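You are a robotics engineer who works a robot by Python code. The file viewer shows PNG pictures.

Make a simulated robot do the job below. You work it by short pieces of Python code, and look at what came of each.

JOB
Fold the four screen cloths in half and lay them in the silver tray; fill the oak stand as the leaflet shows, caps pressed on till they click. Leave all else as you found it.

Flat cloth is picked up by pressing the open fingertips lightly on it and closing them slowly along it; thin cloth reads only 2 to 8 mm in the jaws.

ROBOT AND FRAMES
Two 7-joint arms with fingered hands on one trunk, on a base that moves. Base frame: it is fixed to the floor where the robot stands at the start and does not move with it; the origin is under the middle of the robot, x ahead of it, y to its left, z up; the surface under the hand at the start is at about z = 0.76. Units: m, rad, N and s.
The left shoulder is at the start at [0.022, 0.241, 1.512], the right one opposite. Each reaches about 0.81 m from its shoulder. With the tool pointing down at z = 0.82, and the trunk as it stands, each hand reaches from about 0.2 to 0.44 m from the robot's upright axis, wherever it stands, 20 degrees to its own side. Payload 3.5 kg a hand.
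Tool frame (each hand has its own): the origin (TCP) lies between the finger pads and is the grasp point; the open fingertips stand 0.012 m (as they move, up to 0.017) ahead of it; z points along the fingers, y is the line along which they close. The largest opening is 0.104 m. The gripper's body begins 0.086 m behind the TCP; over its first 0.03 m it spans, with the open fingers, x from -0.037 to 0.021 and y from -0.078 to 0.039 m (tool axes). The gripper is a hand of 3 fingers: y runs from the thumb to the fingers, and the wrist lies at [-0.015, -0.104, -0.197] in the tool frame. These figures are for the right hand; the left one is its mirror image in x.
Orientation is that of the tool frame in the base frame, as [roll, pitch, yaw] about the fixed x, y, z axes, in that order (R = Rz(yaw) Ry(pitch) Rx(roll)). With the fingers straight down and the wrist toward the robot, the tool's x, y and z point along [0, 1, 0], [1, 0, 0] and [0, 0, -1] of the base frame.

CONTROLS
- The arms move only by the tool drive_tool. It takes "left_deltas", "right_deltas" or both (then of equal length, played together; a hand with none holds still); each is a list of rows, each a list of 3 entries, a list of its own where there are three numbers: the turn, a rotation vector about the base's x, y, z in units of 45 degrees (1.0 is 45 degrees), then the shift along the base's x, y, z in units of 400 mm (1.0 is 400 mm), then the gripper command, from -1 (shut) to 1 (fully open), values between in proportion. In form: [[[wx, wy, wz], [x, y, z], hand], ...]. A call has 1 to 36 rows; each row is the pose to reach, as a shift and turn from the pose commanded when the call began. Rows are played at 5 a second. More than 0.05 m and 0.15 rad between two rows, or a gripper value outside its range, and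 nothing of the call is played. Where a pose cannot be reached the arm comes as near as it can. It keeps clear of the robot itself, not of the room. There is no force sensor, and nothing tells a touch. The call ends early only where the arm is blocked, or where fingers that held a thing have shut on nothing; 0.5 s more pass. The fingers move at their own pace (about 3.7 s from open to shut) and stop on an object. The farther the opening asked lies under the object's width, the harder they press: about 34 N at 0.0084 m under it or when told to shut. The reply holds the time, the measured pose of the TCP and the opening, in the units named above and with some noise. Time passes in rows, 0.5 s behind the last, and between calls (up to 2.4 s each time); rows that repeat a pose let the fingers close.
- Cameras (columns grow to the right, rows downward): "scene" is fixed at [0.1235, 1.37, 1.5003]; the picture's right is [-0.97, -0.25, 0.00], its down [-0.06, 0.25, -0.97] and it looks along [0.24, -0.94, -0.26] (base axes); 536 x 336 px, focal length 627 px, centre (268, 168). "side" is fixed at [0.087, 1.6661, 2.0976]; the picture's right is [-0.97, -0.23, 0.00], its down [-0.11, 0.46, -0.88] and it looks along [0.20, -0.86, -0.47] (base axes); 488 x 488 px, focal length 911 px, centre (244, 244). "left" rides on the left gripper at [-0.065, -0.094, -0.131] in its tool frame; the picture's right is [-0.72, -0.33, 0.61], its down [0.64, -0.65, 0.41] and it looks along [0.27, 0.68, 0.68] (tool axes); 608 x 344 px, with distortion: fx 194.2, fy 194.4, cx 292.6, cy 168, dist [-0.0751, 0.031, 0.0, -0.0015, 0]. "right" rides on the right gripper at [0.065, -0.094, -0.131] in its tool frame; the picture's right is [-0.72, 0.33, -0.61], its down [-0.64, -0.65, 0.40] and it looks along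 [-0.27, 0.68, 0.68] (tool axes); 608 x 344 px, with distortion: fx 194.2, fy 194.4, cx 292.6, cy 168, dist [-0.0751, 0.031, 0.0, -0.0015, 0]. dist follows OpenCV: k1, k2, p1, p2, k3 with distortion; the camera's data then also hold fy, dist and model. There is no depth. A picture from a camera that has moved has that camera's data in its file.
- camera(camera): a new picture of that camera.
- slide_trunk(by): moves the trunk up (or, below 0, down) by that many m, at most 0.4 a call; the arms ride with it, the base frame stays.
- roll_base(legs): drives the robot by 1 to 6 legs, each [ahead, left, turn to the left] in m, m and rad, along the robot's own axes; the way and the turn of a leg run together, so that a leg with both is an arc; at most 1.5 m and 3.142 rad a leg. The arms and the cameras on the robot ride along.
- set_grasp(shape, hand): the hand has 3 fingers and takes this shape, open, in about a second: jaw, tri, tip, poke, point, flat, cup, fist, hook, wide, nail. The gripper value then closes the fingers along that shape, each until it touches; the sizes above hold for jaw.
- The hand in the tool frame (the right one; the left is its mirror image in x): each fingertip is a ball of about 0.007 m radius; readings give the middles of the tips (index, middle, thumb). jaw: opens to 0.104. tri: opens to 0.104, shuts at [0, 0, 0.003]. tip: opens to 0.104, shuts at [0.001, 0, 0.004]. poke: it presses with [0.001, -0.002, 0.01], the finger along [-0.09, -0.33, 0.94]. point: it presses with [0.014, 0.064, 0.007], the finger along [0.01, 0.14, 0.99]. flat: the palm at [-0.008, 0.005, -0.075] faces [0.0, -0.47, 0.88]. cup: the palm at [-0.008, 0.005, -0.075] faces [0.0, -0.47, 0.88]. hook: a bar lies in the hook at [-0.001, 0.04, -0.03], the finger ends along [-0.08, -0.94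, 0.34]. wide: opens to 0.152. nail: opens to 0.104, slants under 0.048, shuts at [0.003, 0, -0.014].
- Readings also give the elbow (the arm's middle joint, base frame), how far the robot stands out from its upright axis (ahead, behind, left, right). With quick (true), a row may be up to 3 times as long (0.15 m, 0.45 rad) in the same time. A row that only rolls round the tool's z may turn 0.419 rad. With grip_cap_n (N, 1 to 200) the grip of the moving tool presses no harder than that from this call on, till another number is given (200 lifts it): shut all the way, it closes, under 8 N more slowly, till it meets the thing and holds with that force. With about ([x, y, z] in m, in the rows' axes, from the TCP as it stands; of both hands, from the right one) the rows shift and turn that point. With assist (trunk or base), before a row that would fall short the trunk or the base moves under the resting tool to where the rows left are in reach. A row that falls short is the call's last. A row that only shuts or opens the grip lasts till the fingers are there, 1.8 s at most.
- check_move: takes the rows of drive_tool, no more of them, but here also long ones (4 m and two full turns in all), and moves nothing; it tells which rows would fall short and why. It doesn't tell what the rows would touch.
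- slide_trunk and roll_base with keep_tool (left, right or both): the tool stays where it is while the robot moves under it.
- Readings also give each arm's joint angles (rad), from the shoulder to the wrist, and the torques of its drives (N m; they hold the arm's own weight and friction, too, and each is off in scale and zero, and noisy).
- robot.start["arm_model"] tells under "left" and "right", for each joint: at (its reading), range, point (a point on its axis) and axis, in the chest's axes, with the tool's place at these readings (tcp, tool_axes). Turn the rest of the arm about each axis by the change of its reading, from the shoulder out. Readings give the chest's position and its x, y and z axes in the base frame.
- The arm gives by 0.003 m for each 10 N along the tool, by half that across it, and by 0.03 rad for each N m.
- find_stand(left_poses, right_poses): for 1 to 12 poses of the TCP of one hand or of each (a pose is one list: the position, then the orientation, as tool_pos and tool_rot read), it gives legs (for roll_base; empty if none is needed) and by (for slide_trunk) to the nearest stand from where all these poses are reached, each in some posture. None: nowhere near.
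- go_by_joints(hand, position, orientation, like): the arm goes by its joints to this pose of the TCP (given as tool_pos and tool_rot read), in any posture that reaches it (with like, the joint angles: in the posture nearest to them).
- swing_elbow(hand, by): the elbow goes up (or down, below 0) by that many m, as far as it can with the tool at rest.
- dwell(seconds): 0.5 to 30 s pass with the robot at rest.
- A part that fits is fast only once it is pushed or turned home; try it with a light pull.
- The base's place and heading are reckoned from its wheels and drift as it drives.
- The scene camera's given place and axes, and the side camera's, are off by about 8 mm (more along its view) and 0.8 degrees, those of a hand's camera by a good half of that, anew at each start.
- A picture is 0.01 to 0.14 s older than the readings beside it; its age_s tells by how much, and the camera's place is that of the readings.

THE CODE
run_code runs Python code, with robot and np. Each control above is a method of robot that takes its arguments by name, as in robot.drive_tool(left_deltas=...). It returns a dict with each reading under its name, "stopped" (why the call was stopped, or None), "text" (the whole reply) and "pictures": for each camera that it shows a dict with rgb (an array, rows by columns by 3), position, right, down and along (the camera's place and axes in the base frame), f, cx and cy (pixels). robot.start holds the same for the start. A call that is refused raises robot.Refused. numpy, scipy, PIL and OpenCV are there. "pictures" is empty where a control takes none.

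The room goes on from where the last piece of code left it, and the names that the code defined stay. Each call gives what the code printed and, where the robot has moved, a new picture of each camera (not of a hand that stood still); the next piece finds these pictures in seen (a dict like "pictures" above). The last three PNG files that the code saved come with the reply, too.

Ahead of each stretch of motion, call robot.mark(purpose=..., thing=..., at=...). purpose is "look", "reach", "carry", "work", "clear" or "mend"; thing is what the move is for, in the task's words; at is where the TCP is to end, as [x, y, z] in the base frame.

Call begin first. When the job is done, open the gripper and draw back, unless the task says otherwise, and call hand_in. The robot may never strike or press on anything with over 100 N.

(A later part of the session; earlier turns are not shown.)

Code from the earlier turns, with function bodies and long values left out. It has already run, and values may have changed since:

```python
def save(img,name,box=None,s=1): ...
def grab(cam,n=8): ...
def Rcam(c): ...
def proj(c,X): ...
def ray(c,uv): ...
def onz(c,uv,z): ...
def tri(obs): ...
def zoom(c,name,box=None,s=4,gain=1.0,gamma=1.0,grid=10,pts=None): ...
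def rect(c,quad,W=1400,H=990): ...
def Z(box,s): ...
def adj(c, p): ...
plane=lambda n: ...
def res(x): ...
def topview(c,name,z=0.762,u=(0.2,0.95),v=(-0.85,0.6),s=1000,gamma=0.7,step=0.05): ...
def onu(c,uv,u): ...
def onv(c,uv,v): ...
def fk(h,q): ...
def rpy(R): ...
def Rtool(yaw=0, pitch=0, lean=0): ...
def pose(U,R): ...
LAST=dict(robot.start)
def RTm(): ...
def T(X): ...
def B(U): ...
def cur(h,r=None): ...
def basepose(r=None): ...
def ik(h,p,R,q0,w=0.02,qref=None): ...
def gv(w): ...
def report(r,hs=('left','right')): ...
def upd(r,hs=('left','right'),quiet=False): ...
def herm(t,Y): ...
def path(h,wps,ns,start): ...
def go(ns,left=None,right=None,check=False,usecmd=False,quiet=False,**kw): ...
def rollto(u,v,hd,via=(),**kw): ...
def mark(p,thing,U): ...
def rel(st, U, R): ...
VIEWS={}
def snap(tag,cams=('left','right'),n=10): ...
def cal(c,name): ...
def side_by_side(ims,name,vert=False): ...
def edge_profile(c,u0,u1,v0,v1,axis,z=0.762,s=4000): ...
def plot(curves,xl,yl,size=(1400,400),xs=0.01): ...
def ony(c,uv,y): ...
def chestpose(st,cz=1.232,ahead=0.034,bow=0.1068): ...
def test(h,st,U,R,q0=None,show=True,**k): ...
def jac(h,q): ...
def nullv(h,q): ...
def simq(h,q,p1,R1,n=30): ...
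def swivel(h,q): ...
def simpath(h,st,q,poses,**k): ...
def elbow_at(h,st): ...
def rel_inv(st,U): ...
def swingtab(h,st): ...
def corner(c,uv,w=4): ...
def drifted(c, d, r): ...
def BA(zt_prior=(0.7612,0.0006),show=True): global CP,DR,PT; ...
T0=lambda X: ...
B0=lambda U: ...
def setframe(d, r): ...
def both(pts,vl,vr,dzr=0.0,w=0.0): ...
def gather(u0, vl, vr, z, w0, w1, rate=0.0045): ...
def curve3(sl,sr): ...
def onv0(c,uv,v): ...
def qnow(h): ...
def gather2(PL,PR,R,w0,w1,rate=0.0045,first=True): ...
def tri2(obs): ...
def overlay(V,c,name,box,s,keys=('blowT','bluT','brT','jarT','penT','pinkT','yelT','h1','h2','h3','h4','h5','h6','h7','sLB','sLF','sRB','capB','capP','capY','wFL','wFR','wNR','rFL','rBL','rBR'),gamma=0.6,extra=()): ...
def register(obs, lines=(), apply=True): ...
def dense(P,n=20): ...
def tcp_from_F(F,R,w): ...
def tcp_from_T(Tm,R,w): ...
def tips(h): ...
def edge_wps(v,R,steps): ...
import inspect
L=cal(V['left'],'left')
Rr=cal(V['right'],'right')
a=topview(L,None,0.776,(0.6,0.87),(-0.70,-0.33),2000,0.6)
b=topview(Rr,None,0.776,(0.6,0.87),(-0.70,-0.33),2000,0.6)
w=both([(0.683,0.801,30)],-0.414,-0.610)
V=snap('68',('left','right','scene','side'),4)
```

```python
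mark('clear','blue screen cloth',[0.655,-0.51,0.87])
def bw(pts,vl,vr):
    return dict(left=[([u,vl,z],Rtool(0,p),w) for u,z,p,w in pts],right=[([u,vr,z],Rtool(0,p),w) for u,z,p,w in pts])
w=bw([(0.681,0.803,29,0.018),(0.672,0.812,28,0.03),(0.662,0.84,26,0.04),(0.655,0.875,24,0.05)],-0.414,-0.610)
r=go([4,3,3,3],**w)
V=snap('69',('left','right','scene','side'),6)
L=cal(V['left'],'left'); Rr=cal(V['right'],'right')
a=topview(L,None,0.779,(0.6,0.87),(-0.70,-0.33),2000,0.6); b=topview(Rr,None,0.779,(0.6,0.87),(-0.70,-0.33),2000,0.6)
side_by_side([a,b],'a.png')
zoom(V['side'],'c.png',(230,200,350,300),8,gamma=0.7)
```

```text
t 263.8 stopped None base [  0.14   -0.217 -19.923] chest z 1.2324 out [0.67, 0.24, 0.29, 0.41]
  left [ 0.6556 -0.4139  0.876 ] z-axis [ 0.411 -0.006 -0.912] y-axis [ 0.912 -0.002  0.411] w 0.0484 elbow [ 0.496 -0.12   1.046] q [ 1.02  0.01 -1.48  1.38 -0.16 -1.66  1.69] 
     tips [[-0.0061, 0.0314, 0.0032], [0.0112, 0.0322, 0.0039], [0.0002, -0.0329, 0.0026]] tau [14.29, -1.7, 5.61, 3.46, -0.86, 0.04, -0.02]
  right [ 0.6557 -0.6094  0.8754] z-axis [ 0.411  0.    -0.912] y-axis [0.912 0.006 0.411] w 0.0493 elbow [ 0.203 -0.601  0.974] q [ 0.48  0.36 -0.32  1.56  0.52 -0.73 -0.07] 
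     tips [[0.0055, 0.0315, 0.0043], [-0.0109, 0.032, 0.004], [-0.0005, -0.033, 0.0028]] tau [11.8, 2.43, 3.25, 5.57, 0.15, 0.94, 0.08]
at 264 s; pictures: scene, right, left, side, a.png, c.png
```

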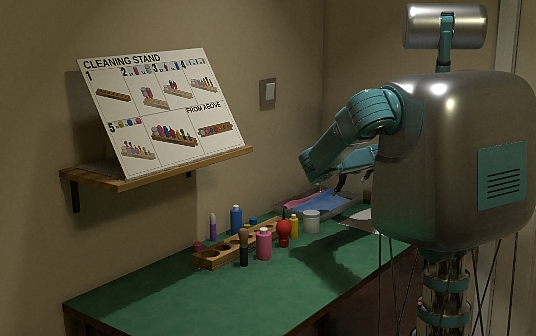

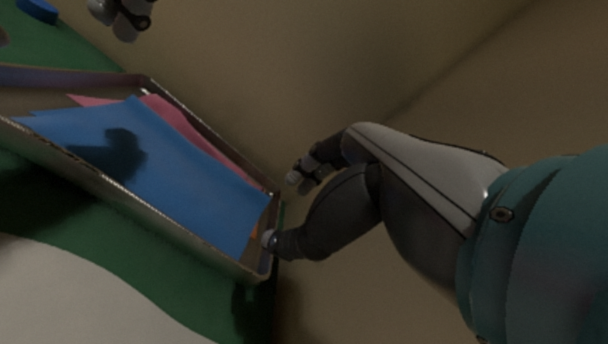

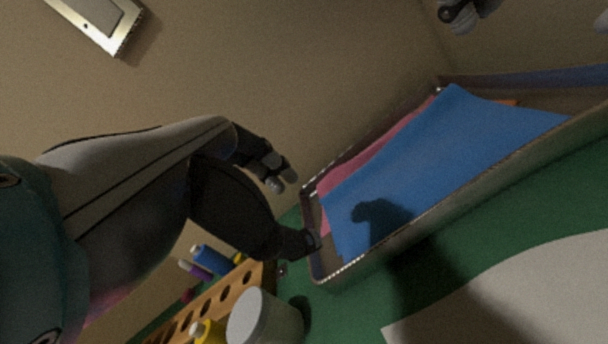

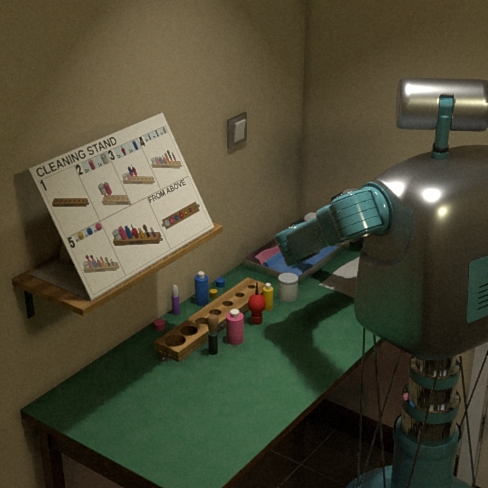

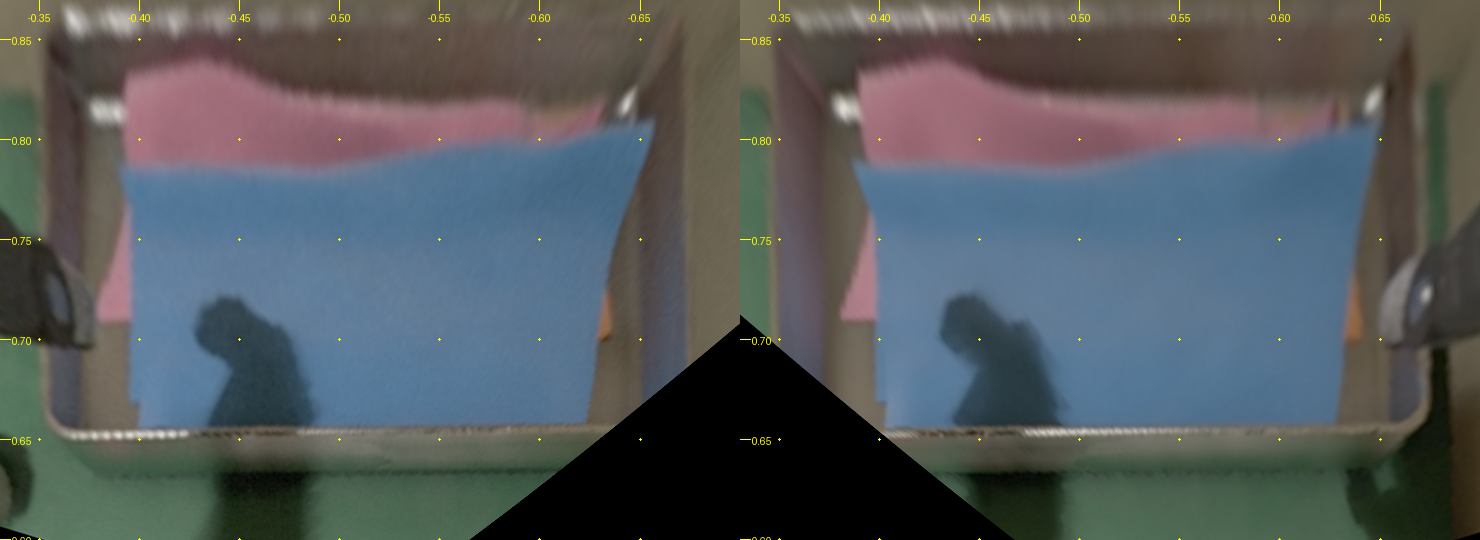

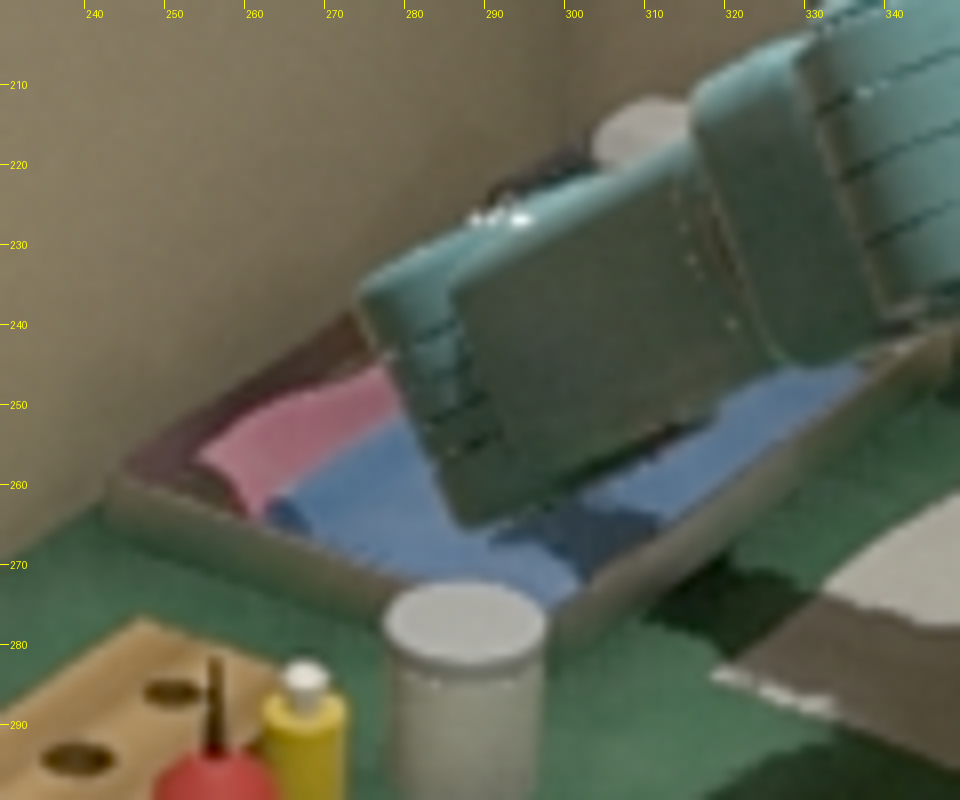

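```python
for k,V_ in VIEWS.items():
    c=list(V_.values())[0]; rd=c.get('read')
    if rd is None: print(k,list(V_)); continue
    try:
        pl,Rl=cur('left',rd); pr,Rr_=cur('right',rd)
        print(k,list(V_),round(rd.get('time_s',0),1),basepose(rd).round(2),pl.round(3),Rl[:,2].round(2),rd['left_gripper_width'],pr.round(3),rd['right_gripper_width'])
    except Exception as e: print(k,e)
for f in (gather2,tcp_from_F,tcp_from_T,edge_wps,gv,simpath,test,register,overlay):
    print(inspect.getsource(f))
```

```text
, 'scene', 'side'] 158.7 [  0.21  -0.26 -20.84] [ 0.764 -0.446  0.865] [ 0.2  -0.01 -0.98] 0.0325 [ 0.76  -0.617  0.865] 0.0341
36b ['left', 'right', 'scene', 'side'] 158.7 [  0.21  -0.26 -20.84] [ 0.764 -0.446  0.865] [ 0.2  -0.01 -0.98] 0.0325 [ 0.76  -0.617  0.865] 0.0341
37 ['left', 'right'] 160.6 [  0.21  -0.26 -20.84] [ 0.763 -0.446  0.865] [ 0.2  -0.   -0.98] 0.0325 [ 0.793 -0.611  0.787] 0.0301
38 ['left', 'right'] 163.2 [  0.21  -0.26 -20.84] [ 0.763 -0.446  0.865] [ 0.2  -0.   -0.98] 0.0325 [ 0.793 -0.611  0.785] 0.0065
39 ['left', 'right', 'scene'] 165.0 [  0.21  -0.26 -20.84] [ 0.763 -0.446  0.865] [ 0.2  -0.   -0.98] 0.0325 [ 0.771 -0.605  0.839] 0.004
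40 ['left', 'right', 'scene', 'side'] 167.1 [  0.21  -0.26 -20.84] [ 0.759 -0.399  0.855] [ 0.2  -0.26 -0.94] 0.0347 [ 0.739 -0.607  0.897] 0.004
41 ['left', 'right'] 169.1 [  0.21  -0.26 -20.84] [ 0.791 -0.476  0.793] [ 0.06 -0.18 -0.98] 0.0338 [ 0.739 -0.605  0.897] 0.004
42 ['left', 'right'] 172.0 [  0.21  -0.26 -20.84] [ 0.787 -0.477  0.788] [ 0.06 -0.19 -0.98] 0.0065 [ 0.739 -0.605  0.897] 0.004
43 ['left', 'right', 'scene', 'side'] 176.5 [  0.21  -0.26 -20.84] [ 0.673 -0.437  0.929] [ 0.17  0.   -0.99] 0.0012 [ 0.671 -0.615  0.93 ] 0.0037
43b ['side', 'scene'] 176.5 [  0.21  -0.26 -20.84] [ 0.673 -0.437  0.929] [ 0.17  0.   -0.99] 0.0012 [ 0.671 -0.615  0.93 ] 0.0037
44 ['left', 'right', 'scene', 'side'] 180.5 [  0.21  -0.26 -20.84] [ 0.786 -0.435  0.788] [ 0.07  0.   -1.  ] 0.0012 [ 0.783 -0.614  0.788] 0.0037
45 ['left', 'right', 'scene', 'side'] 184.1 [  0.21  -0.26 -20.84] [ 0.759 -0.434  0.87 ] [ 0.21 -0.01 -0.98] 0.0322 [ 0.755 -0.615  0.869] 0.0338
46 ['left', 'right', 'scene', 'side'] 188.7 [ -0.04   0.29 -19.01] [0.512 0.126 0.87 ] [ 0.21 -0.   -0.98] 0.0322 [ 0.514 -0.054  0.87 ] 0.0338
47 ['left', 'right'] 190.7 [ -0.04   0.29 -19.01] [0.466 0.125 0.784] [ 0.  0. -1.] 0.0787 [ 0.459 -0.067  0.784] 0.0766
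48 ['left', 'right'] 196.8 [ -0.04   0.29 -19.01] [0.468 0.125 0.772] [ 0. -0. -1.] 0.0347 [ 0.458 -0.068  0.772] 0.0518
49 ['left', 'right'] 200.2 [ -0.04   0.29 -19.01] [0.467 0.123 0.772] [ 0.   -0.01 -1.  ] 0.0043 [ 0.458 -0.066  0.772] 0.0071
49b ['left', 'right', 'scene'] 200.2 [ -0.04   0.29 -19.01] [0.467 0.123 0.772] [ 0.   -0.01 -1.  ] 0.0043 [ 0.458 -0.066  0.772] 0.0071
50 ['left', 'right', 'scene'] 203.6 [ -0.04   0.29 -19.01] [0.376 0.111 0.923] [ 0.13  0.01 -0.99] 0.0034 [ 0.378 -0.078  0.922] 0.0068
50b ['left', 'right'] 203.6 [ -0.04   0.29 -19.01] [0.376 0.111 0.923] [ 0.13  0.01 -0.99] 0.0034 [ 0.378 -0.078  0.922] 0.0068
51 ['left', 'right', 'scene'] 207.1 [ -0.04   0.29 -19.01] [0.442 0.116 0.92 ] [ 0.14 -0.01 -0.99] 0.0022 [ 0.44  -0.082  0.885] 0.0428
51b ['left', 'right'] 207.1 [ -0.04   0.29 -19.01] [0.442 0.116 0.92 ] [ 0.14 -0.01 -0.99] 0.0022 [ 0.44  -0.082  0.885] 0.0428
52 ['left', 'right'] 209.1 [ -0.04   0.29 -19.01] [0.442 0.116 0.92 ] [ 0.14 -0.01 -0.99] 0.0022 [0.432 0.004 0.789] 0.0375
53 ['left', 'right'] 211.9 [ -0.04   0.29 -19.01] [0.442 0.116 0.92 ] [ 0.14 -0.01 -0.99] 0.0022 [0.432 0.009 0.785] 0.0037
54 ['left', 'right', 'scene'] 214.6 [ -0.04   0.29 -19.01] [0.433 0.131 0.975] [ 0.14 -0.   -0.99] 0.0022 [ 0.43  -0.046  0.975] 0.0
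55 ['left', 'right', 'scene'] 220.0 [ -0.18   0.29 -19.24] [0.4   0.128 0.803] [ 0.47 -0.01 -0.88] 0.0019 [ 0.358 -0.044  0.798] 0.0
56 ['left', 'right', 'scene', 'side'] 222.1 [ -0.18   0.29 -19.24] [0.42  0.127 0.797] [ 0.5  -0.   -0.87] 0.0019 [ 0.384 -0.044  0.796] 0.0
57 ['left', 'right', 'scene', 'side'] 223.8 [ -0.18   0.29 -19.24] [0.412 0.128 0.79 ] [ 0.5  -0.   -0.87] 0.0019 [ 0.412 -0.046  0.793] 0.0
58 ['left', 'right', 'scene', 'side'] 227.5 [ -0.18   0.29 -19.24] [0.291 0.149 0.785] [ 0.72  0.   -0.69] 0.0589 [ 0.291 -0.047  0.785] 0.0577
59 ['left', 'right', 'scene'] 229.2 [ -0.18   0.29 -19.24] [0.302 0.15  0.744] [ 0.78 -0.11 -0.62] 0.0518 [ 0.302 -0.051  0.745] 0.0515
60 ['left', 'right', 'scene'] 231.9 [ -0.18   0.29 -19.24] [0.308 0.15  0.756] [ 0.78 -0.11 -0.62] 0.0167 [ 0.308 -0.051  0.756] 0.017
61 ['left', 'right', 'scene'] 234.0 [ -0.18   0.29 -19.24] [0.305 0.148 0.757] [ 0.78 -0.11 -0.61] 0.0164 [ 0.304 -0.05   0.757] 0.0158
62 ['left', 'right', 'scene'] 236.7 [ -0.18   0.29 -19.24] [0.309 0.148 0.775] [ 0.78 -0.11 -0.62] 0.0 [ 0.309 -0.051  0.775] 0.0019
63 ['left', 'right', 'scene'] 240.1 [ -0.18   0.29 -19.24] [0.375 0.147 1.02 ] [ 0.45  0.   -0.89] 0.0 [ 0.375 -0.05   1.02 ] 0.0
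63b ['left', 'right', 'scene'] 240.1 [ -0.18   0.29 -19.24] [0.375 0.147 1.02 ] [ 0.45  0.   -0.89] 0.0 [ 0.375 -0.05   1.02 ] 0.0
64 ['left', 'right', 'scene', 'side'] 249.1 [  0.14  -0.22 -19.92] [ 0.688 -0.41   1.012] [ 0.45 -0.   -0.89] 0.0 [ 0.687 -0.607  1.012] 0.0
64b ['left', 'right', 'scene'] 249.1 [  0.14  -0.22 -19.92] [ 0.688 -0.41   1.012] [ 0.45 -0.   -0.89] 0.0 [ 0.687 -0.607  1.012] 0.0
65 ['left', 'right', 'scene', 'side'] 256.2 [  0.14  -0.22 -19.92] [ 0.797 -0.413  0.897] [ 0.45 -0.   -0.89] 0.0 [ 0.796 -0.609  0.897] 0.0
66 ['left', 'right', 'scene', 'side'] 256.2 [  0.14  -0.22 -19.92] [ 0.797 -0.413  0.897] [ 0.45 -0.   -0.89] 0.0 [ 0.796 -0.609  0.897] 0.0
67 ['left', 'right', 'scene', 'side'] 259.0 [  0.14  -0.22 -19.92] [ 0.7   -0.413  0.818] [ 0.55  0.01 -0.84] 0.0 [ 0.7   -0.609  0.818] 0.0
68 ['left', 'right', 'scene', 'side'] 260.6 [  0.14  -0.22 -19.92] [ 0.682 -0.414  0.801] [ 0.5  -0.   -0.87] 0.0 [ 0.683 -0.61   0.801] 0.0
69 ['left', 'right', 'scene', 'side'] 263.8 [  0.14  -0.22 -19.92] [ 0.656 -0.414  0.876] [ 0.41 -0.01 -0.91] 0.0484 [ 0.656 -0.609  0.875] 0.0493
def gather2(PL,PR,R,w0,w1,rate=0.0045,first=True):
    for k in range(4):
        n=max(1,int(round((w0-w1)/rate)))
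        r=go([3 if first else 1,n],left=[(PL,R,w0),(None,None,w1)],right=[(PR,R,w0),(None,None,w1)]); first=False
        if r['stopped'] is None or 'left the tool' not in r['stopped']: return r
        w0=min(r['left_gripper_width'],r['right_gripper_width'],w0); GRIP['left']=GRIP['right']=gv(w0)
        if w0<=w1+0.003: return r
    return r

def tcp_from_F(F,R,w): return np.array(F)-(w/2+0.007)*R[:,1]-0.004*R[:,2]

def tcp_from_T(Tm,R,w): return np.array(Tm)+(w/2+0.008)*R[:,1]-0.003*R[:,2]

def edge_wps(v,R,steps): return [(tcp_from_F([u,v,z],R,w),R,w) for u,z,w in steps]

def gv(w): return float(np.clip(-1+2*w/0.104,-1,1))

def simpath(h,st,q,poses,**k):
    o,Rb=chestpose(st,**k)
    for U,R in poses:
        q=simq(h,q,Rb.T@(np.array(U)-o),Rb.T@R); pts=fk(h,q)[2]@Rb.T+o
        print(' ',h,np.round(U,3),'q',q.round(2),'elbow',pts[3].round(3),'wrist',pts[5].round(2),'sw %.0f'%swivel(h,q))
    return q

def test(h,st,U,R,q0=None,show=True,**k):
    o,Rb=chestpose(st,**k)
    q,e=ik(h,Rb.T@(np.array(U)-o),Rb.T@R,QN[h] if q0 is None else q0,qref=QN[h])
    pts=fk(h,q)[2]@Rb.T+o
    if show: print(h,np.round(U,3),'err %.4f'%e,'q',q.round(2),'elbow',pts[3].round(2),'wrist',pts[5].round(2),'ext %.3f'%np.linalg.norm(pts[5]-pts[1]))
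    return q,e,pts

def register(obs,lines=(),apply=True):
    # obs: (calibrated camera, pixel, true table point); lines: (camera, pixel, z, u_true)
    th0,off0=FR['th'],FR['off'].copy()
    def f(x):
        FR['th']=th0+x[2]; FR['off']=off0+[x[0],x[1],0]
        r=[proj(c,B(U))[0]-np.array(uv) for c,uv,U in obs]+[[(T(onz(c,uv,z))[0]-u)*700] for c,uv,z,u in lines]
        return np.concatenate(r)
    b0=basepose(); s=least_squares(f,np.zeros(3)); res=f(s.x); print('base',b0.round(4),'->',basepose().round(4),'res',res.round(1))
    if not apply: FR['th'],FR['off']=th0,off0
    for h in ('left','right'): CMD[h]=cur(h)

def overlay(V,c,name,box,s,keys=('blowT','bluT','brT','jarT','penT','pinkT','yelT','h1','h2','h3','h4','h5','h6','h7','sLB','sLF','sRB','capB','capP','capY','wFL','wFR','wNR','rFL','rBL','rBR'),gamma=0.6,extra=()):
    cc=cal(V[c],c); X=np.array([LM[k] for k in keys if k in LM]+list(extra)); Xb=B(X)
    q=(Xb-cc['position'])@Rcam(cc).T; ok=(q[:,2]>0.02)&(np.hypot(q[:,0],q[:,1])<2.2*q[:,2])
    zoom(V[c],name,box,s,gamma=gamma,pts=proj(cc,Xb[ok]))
at 264 s; pictures: none, as the robot has not moved
```

```python
for k,V_ in list(VIEWS.items())[:52]:
    c=list(V_.values())[0]; rd=c.get('read')
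    if rd is None: print(k,list(V_)); continue
    try:
        pl,Rl=cur('left',rd); pr,Rr_=cur('right',rd)
        print(k,''.join(x[0] if x!='side' else 'S' for x in V_),round(rd.get('time_s',0),1),basepose(rd).round(2),pl.round(3),Rl[:,2].round(2),rd['left_gripper_width'],pr.round(3),Rr_[:,2].round(2),rd['right_gripper_width'])
    except Exception as e: print(k,e)
```

```text
0 sSlr 0.0 [ 0.    0.   21.33] [0.278 0.055 1.038] [-0.  0. -1.] 0.1035 [ 0.481 -0.275  1.013] [ 0. -0. -1.] 0.1035
1 lrsS 3.2 [ 0.    0.   21.33] [0.34  0.309 1.125] [-0. -0. -1.] 0.062 [0.409 0.132 1.125] [-0. -0. -1.] 0.0614
2 lr 5.7 [ 0.05  0.24 -1.76] [0.481 0.392 1.125] [-0.  0. -1.] 0.0623 [0.475 0.202 1.125] [-0.  0. -1.] 0.0611
3 lrsS 9.6 [ 0.05  0.24 -1.76] [0.481 0.393 0.846] [ 0. -0. -1.] 0.0623 [0.475 0.203 0.845] [-0.  0. -1.] 0.0611
4 lr 11.5 [ 0.05  0.24 -1.76] [0.481 0.399 0.772] [ 0.  0. -1.] 0.0623 [0.475 0.212 0.773] [-0.  0. -1.] 0.0611
5 lr 20.3 [ 0.05  0.24 -1.76] [0.482 0.398 0.772] [-0.  0. -1.] 0.0031 [0.476 0.215 0.773] [-0.01  0.   -1.  ] 0.0031
6 lrSs 22.8 [ 0.05  0.24 -1.76] [0.481 0.398 0.912] [-0.  0. -1.] 0.0022 [0.477 0.213 0.912] [ 0.01 -0.   -1.  ] 0.0022
7 lr 27.4 [ 0.05  0.24 -1.76] [0.481 0.398 0.912] [-0.01  0.   -1.  ] 0.0022 [0.463 0.259 0.786] [-0.   -0.01 -1.  ] 0.0487
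8 lrSs 36.2 [ 0.05  0.24 -1.76] [0.482 0.398 0.925] [ 0.01 -0.   -1.  ] 0.0022 [0.476 0.218 0.916] [ 0.  0. -1.] 0.0015
8b lrSs 36.2 [ 0.05  0.24 -1.76] [0.482 0.398 0.925] [ 0.01 -0.   -1.  ] 0.0022 [0.476 0.218 0.916] [ 0.  0. -1.] 0.0015
9 lrSs 47.9 [  0.03  -0.18 -20.95] [ 0.465 -0.357  0.935] [ 0.18 -0.   -0.98] 0.0019 [ 0.462 -0.538  0.928] [ 0.17 -0.01 -0.99] 0.0012
10 lrSs 50.7 [  0.2   -0.25 -21.13] [ 0.633 -0.422  0.935] [ 0.18 -0.   -0.98] 0.0019 [ 0.631 -0.603  0.927] [ 0.17 -0.01 -0.99] 0.0012
11 lrSs 54.8 [  0.21  -0.25 -21.13] [ 0.7   -0.435  0.868] [ 0.18 -0.   -0.98] 0.0019 [ 0.697 -0.616  0.861] [ 0.17 -0.   -0.98] 0.0012
12 lrSs 61.6 [  0.21  -0.25 -21.13] [ 0.805 -0.436  0.803] [ 0.28 -0.   -0.96] 0.0019 [ 0.803 -0.617  0.801] [ 0.29 -0.   -0.96] 0.0012
13 lrSs 68.6 [  0.21  -0.25 -21.13] [ 0.781 -0.436  0.782] [ 0.08 -0.   -1.  ] 0.0019 [ 0.779 -0.617  0.783] [ 0.07 -0.   -1.  ] 0.0012
14 lrSs 73.7 [  0.21  -0.25 -21.13] [ 0.764 -0.435  0.865] [ 0.21 -0.   -0.98] 0.044 [ 0.76  -0.617  0.864] [ 0.21 -0.01 -0.98] 0.0443
15 lrSs 79.0 [-3.000e-02  2.000e-02 -2.084e+01] [ 0.45  -0.159  0.815] [-0. -0. -1.] 0.0434 [ 0.447 -0.341  0.815] [-0.  0. -1.] 0.0437
16 lr 81.5 [-3.000e-02  2.000e-02 -2.084e+01] [ 0.452 -0.157  0.772] [ 0.01  0.   -1.  ] 0.0301 [ 0.449 -0.349  0.772] [ 0.  0. -1.] 0.0304
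17 lr 84.5 [-3.000e-02  2.000e-02 -2.084e+01] [ 0.452 -0.157  0.771] [ 0. -0. -1.] 0.0121 [ 0.449 -0.349  0.772] [ 0. -0. -1.] 0.0112
18 lrSs 99.9 [-3.000e-02  2.000e-02 -2.084e+01] [ 0.467 -0.157  0.771] [ 0.01 -0.   -1.  ] 0.0239 [ 0.464 -0.349  0.772] [ 0.  0. -1.] 0.045
19 lr 103.6 [-3.000e-02  2.000e-02 -2.084e+01] [ 0.468 -0.162  0.84 ] [-0.  0. -1.] 0.0056 [ 0.463 -0.35   0.809] [ 0.  0. -1.] 0.0493
20 lr 107.7 [-3.000e-02  2.000e-02 -2.084e+01] [ 0.468 -0.162  0.84 ] [-0.  0. -1.] 0.0056 [ 0.473 -0.341  0.774] [-0.01 -0.   -1.  ] 0.0053
21 lrSs 110.5 [-3.000e-02  2.000e-02 -2.084e+01] [ 0.448 -0.16   0.935] [ 0.17 -0.01 -0.98] 0.0056 [ 0.446 -0.339  0.935] [ 0.18 -0.   -0.98] 0.0025
22 lrSs 112.4 [-3.000e-02  2.000e-02 -2.084e+01] [ 0.448 -0.16   0.935] [ 0.17 -0.01 -0.98] 0.0056 [ 0.446 -0.339  0.935] [ 0.18 -0.   -0.98] 0.0025
23 lrSs 116.1 [-3.000e-02  2.000e-02 -2.084e+01] [ 0.523 -0.169  0.779] [-0.09  0.   -1.  ] 0.0053 [ 0.514 -0.339  0.826] [ 0. -0. -1.] 0.0025
24 lrSs 118.3 [-3.000e-02  2.000e-02 -2.084e+01] [ 0.509 -0.153  0.849] [ 0.   -0.01 -1.  ] 0.0425 [ 0.514 -0.339  0.825] [ 0. -0. -1.] 0.0025
25 lrSs 120.1 [-3.000e-02  2.000e-02 -2.084e+01] [ 0.498 -0.134  0.85 ] [-0.  0. -1.] 0.0425 [ 0.508 -0.313  0.895] [-0.  0. -1.] 0.0025
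26 lr 123.7 [-3.000e-02  2.000e-02 -2.084e+01] [ 0.494 -0.181  0.771] [ 0.    0.01 -1.  ] 0.1011 [ 0.508 -0.313  0.895] [-0.  0. -1.] 0.0025
27 lrSs 126.6 [-3.000e-02  2.000e-02 -2.084e+01] [ 0.514 -0.177  0.771] [ 0.  0. -1.] 0.0648 [ 0.508 -0.314  0.895] [-0.  0. -1.] 0.0025
28 lrSs 130.2 [-3.000e-02  2.000e-02 -2.084e+01] [ 0.46  -0.077  0.869] [-0.01 -0.   -1.  ] 0.0493 [ 0.481 -0.278  0.989] [ 0.08 -0.   -1.  ] 0.0025
29 lrSs 133.1 [-3.000e-02  2.000e-02 -2.084e+01] [ 0.489 -0.138  0.86 ] [-0.  0. -1.] 0.0496 [ 0.505 -0.368  0.915] [ 0.01 -0.   -1.  ] 0.0025
30 lrSs 135.2 [-3.000e-02  2.000e-02 -2.084e+01] [ 0.542 -0.205  0.84 ] [-0.18 -0.38 -0.91] 0.0496 [ 0.509 -0.393  0.932] [ 0.  0. -1.] 0.0025
30s sS 135.2 [-3.000e-02  2.000e-02 -2.084e+01] [ 0.542 -0.205  0.84 ] [-0.18 -0.38 -0.91] 0.0496 [ 0.509 -0.393  0.932] [ 0.  0. -1.] 0.0025
31 lr 137.7 [-3.000e-02  2.000e-02 -2.084e+01] [ 0.54  -0.305  0.801] [ 0.   -0.59 -0.81] 0.0456 [ 0.509 -0.393  0.932] [ 0.  0. -1.] 0.0025
32 lr 141.9 [-3.000e-02  2.000e-02 -2.084e+01] [ 0.539 -0.307  0.801] [ 0.01 -0.59 -0.8 ] 0.0047 [ 0.51  -0.393  0.932] [ 0.  0. -1.] 0.0025
33 lrsS 146.3 [-3.000e-02  2.000e-02 -2.084e+01] [ 0.449 -0.195  0.934] [ 0.18  0.   -0.98] 0.0 [ 0.445 -0.36   0.935] [ 0.16 -0.   -0.99] 0.0025
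34 lrsS 150.8 [  0.21  -0.26 -20.84] [ 0.685 -0.472  0.934] [ 0.18 -0.   -0.98] 0.0 [ 0.68  -0.638  0.935] [ 0.17 -0.01 -0.99] 0.0025
35 lrsS 154.6 [  0.21  -0.26 -20.84] [ 0.784 -0.447  0.787] [ 0.07  0.   -1.  ] 0.0 [ 0.781 -0.616  0.787] [ 0.07 -0.   -1.  ] 0.0025
36 lrsS 158.7 [  0.21  -0.26 -20.84] [ 0.764 -0.446  0.865] [ 0.2  -0.01 -0.98] 0.0325 [ 0.76  -0.617  0.865] [ 0.2  -0.01 -0.98] 0.0341
36b lrsS 158.7 [  0.21  -0.26 -20.84] [ 0.764 -0.446  0.865] [ 0.2  -0.01 -0.98] 0.0325 [ 0.76  -0.617  0.865] [ 0.2  -0.01 -0.98] 0.0341
37 lr 160.6 [  0.21  -0.26 -20.84] [ 0.763 -0.446  0.865] [ 0.2  -0.   -0.98] 0.0325 [ 0.793 -0.611  0.787] [ 0.14  0.   -0.99] 0.0301
38 lr 163.2 [  0.21  -0.26 -20.84] [ 0.763 -0.446  0.865] [ 0.2  -0.   -0.98] 0.0325 [ 0.793 -0.611  0.785] [ 0.14 -0.01 -0.99] 0.0065
39 lrs 165.0 [  0.21  -0.26 -20.84] [ 0.763 -0.446  0.865] [ 0.2  -0.   -0.98] 0.0325 [ 0.771 -0.605  0.839] [ 0.14 -0.   -0.99] 0.004
40 lrsS 167.1 [  0.21  -0.26 -20.84] [ 0.759 -0.399  0.855] [ 0.2  -0.26 -0.94] 0.0347 [ 0.739 -0.607  0.897] [ 0.14 -0.   -0.99] 0.004
41 lr 169.1 [  0.21  -0.26 -20.84] [ 0.791 -0.476  0.793] [ 0.06 -0.18 -0.98] 0.0338 [ 0.739 -0.605  0.897] [ 0.14  0.   -0.99] 0.004
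42 lr 172.0 [  0.21  -0.26 -20.84] [ 0.787 -0.477  0.788] [ 0.06 -0.19 -0.98] 0.0065 [ 0.739 -0.605  0.897] [ 0.14  0.   -0.99] 0.004
43 lrsS 176.5 [  0.21  -0.26 -20.84] [ 0.673 -0.437  0.929] [ 0.17  0.   -0.99] 0.0012 [ 0.671 -0.615  0.93 ] [ 0.17 -0.   -0.99] 0.0037
43b Ss 176.5 [  0.21  -0.26 -20.84] [ 0.673 -0.437  0.929] [ 0.17  0.   -0.99] 0.0012 [ 0.671 -0.615  0.93 ] [ 0.17 -0.   -0.99] 0.0037
44 lrsS 180.5 [  0.21  -0.26 -20.84] [ 0.786 -0.435  0.788] [ 0.07  0.   -1.  ] 0.0012 [ 0.783 -0.614  0.788] [ 0.08  0.   -1.  ] 0.0037
45 lrsS 184.1 [  0.21  -0.26 -20.84] [ 0.759 -0.434  0.87 ] [ 0.21 -0.01 -0.98] 0.0322 [ 0.755 -0.615  0.869] [ 0.2  -0.01 -0.98] 0.0338
46 lrsS 188.7 [ -0.04   0.29 -19.01] [0.512 0.126 0.87 ] [ 0.21 -0.   -0.98] 0.0322 [ 0.514 -0.054  0.87 ] [ 0.2  -0.   -0.98] 0.0338
47 lr 190.7 [ -0.04   0.29 -19.01] [0.466 0.125 0.784] [ 0.  0. -1.] 0.0787 [ 0.459 -0.067  0.784] [ 0.01  0.   -1.  ] 0.0766
at 264 s; pictures: none, as the robot has not moved
```

```python
ims=[]
for k in ('47','48','49'):
    ims.append(side_by_side.__globals__['topview'](cal(VIEWS[k]['left'],'left'),None,0.762,(0.30,0.64),(-0.14,0.2),1400,0.6))
side_by_side(ims,'a.png')
ims=[]
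for k in ('15','16','17','18'):
    ims.append(topview(cal(VIEWS[k]['left'],'left'),None,0.762,(0.28,0.62),(-0.42,-0.08),1100,0.6))
side_by_side(ims,'b.png')
ims=[]
for k in ('25','26','27'):
    ims.append(topview(cal(VIEWS[k]['left'],'left'),None,0.762,(0.28,0.62),(-0.42,-0.08),1400,0.6))
side_by_side(ims,'c.png')
```

```text
at 264 s; pictures: a.png, b.png, c.png
```

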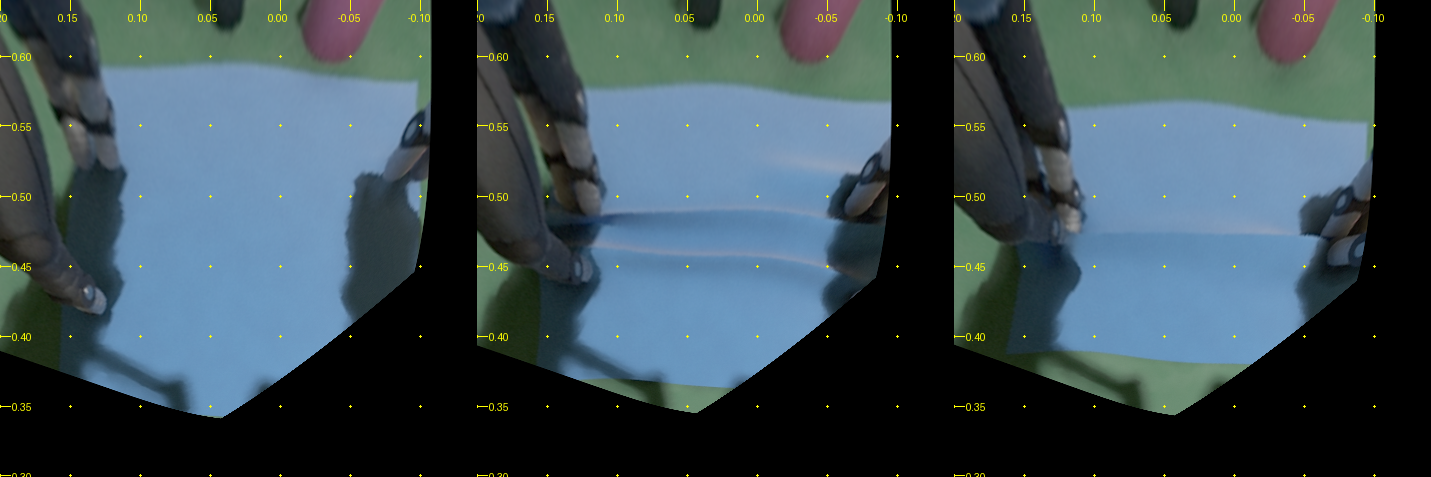

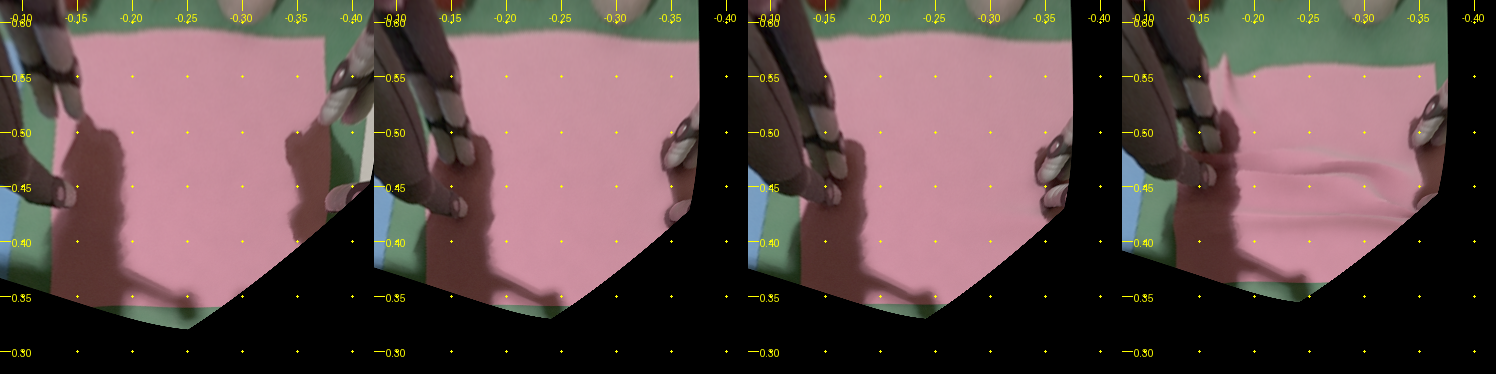

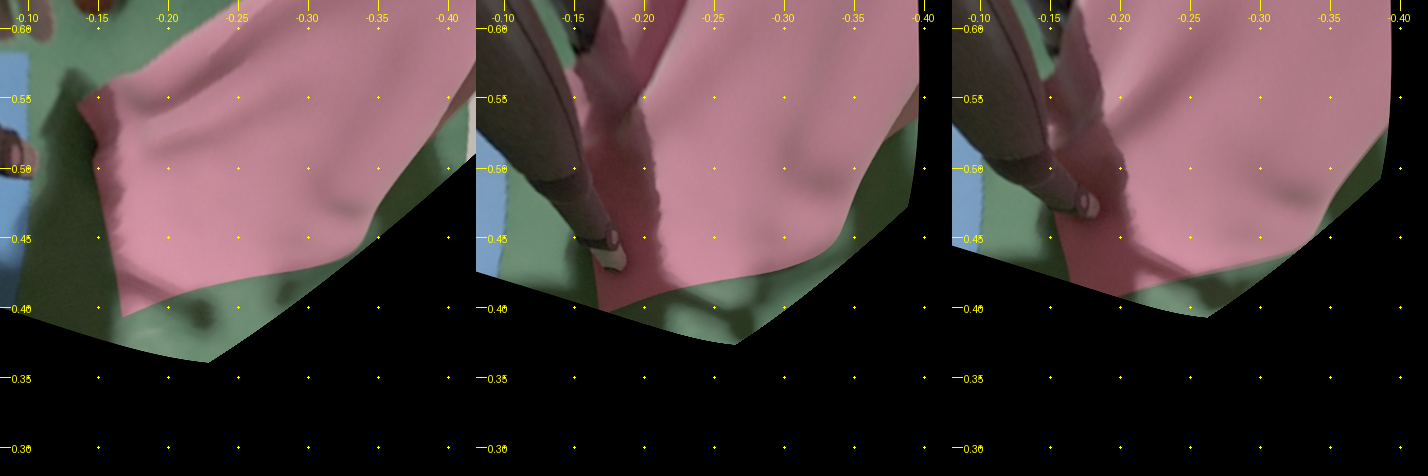

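```python
zoom(VIEWS['58']['scene'],'a.png',(268,0,536,336),3,gamma=0.6,grid=20)
zoom(VIEWS['58']['side'],'b.png',(244,0,488,488),2,gamma=0.6,grid=20)
zoom(VIEWS['0']['scene'],'c.png',(268,0,536,336),3,gamma=0.6,grid=20)
cs=cal(VIEWS['58']['scene'],'scene')
for u in (0.3,0.1,0,-0.1,-0.2,-0.3): print(u,proj(cs,B0(np.array([[u,-0.71,1.0]]))).round(0))
```

```text
0.3 [[461. 150.]]
0.1 [[523. 158.]]
0 [[556. 163.]]
-0.1 [[591. 168.]]
-0.2 [[629. 173.]]
-0.3 [[669. 179.]]
at 264 s; pictures: a.png, b.png, c.png
```

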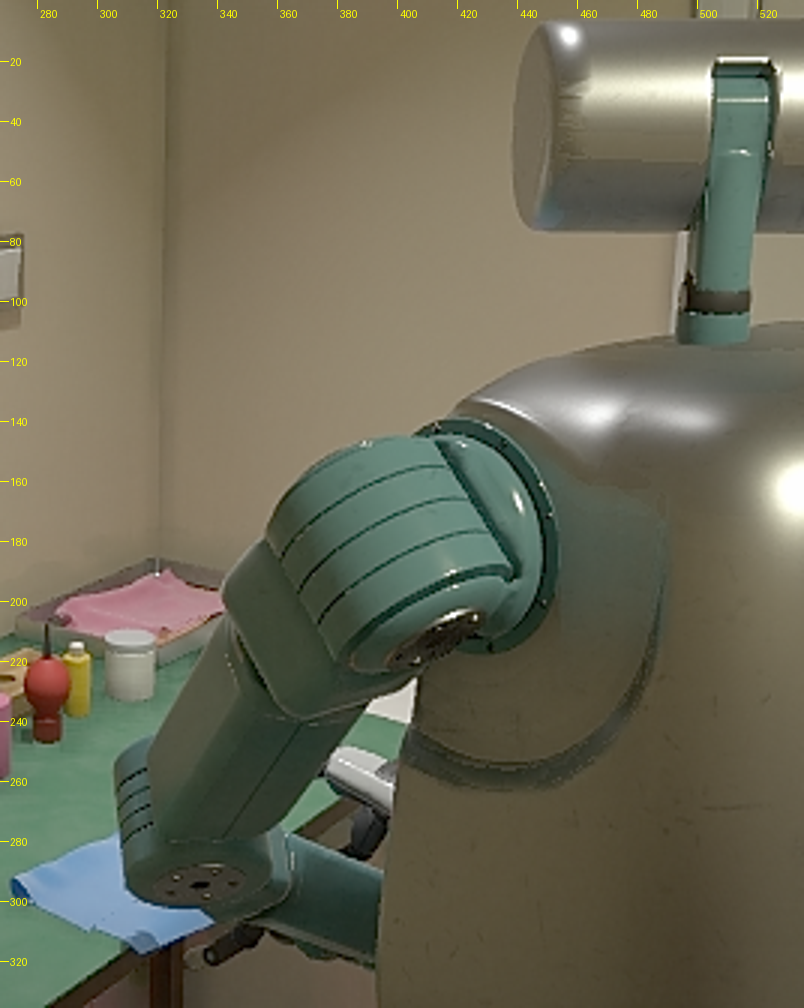

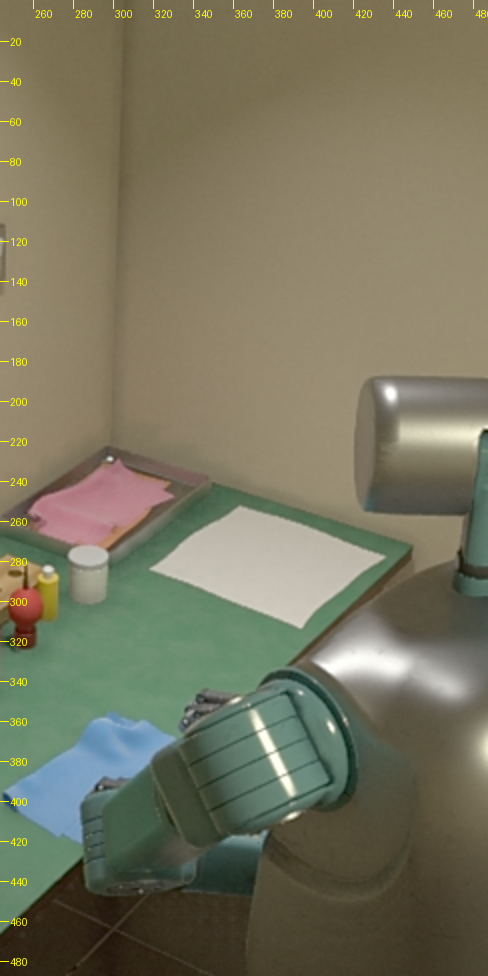

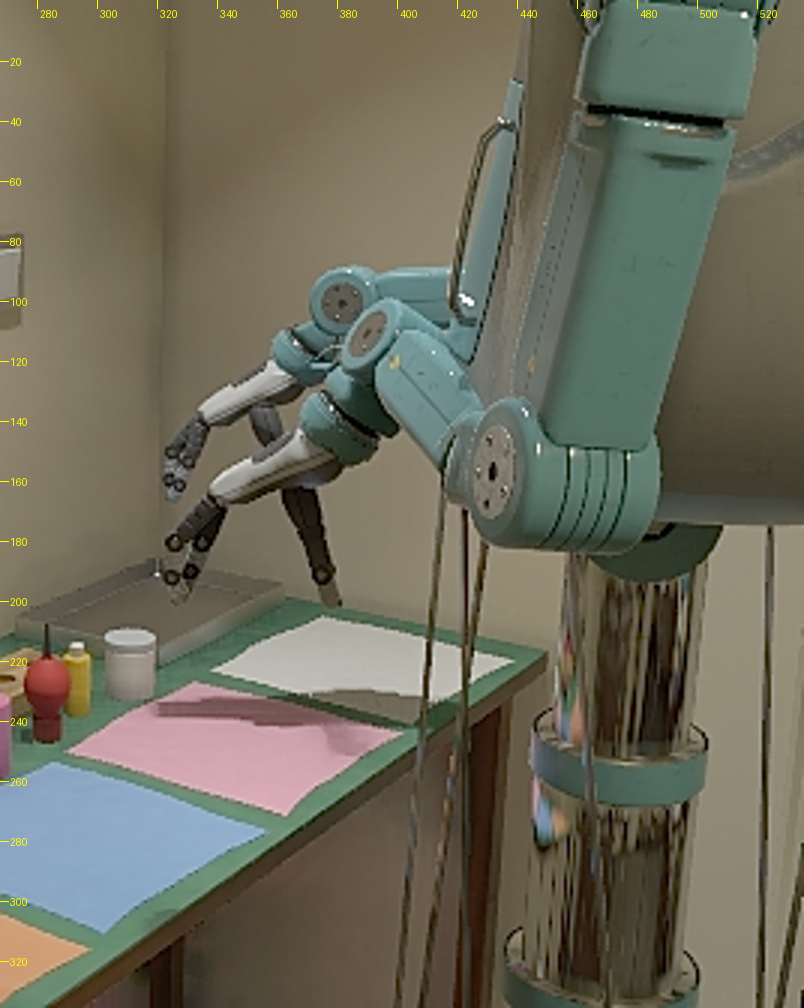

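```python
cands=[]
for k,V_ in VIEWS.items():
    for c in ('left','right'):
        if c not in V_: continue
        cc=cal(V_[c],c)
        for P in ([0.05,-0.70,1.03],[0.15,-0.70,1.03],[0.05,-0.70,0.8]):
            X=B(np.array([P])); q=(X-cc['position'])@Rcam(cc).T
            if q[0,2]>0.05 and np.hypot(q[0,0],q[0,1])<2.0*q[0,2]:
                uv=proj(cc,X)[0]
                if 0<uv[0]<608 and 0<uv[1]<344: cands.append((k,c,P,uv.round(0)))
for x in cands: print(x)
zoom(VIEWS['69']['scene'],'a.png',(440,0,536,336),4,gamma=0.6,grid=20)
```

```text
at 264 s; pictures: a.png
```

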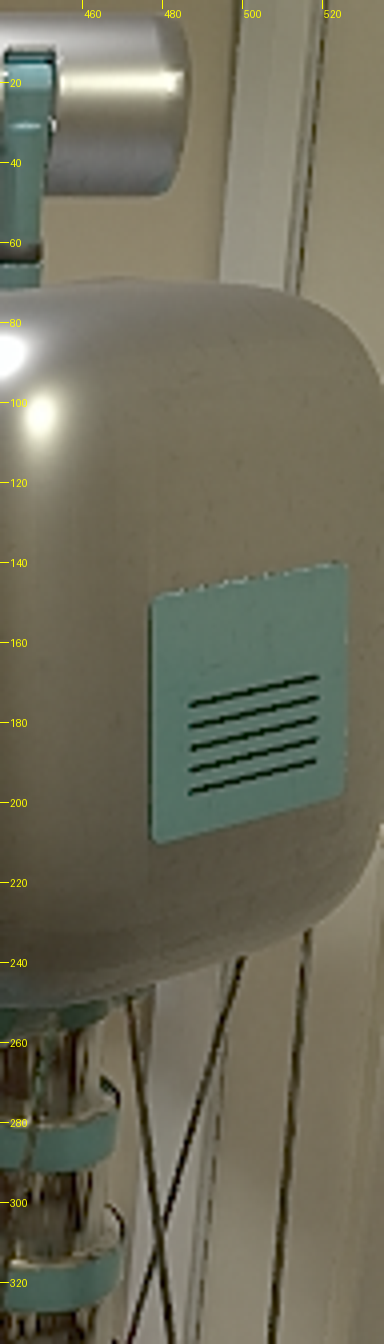

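```python
for k in ('55','57','58','59','60','62','63'):
    rd=VIEWS[k]['left']['read']; b=basepose(rd)
    print(k,'chest',np.round(rd['chest position'],3),'Lel',(T(rd['left_elbow'])-[b[0],b[1],0]).round(3),'Rel',(T(rd['right_elbow'])-[b[0],b[1],0]).round(3),np.round(rd['left_joint angles'],2),np.round(rd['right_joint angles'],2),rd['stands out'])
print({k:[ (j['range']) for j in robot.start['arm_model'][k]['joints']] if 'joints' in robot.start['arm_model'][k] else list(robot.start['arm_model'][k]) for k in ('left','right')})
print({k:v for k,v in LAST.items() if 'chest' in k or 'trunk' in k})
```

```text
55 chest [-0.033  0.308  1.233] Lel [0.366 0.106 1.058] Rel [ 0.078 -0.345  0.961] [ 1.09  0.03 -1.77  1.07 -0.08 -1.35  1.95] [ 0.45  0.24 -0.48  1.31  0.21 -0.4   0.17] [0.64, 0.24, 0.3, 0.37]
57 chest [-0.034  0.308  1.233] Lel [0.354 0.093 1.051] Rel [ 0.138 -0.343  0.99 ] [ 1.05 -0.03 -1.77  0.92 -0.13 -1.29  2.  ] [ 0.67  0.18 -0.6   0.96  0.32 -0.22  0.13] [0.7, 0.24, 0.3, 0.35]
58 chest [-0.034  0.308  1.233] Lel [0.31  0.102 1.004] Rel [-0.003 -0.335  0.941] [ 0.86 -0.05 -1.95  1.13 -0.46 -1.78  2.16] [ 0.17  0.29 -0.39  1.36  0.17  0.14  0.13] [0.6, 0.24, 0.3, 0.39]
59 chest [-0.034  0.308  1.232] Lel [0.278 0.111 0.979] Rel [ 0.037 -0.324  0.943] [ 0.72 -0.06 -1.91  0.86 -0.74 -1.56  2.27] [ 0.29  0.22 -0.44  0.97  0.15  0.49  0.14] [0.6, 0.24, 0.3, 0.36]
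60 chest [-0.034  0.308  1.233] Lel [0.282 0.123 0.978] Rel [ 0.037 -0.327  0.944] [ 0.7  -0.01 -1.81  0.93 -0.82 -1.54  2.2 ] [ 0.29  0.23 -0.44  1.01  0.15  0.46  0.14] [0.6, 0.24, 0.3, 0.36]
62 chest [-0.034  0.308  1.233] Lel [0.292 0.132 0.981] Rel [ 0.024 -0.331  0.943] [ 0.73  0.03 -1.78  1.05 -0.82 -1.58  2.13] [ 0.25  0.25 -0.42  1.14  0.16  0.36  0.14] [0.59, 0.24, 0.3, 0.37]
63 chest [-0.034  0.308  1.233] Lel [0.398 0.149 1.086] Rel [ 0.134 -0.389  1.012] [ 1.15  0.19 -1.25  1.76 -0.08 -1.84  1.39] [ 0.74  0.32 -0.43  1.74  0.37 -1.07  0.22] [0.67, 0.24, 0.33, 0.39]
{'left': ['at', 'range', 'point', 'axis', 'slides', 'tcp', 'tool_axes'], 'right': ['at', 'range', 'point', 'axis', 'slides', 'tcp', 'tool_axes']}
{'trunk travel left (down, up)': [-0.326, 0.428], 'chest position': [0.0813, -0.2792, 1.2324], 'chest axes': [[0.7454, -0.658, -0.1071], [0.6618, 0.7497, 0.0], [0.0803, -0.0709, 0.9942]]}
at 264 s; pictures: none, as the robot has not moved
```

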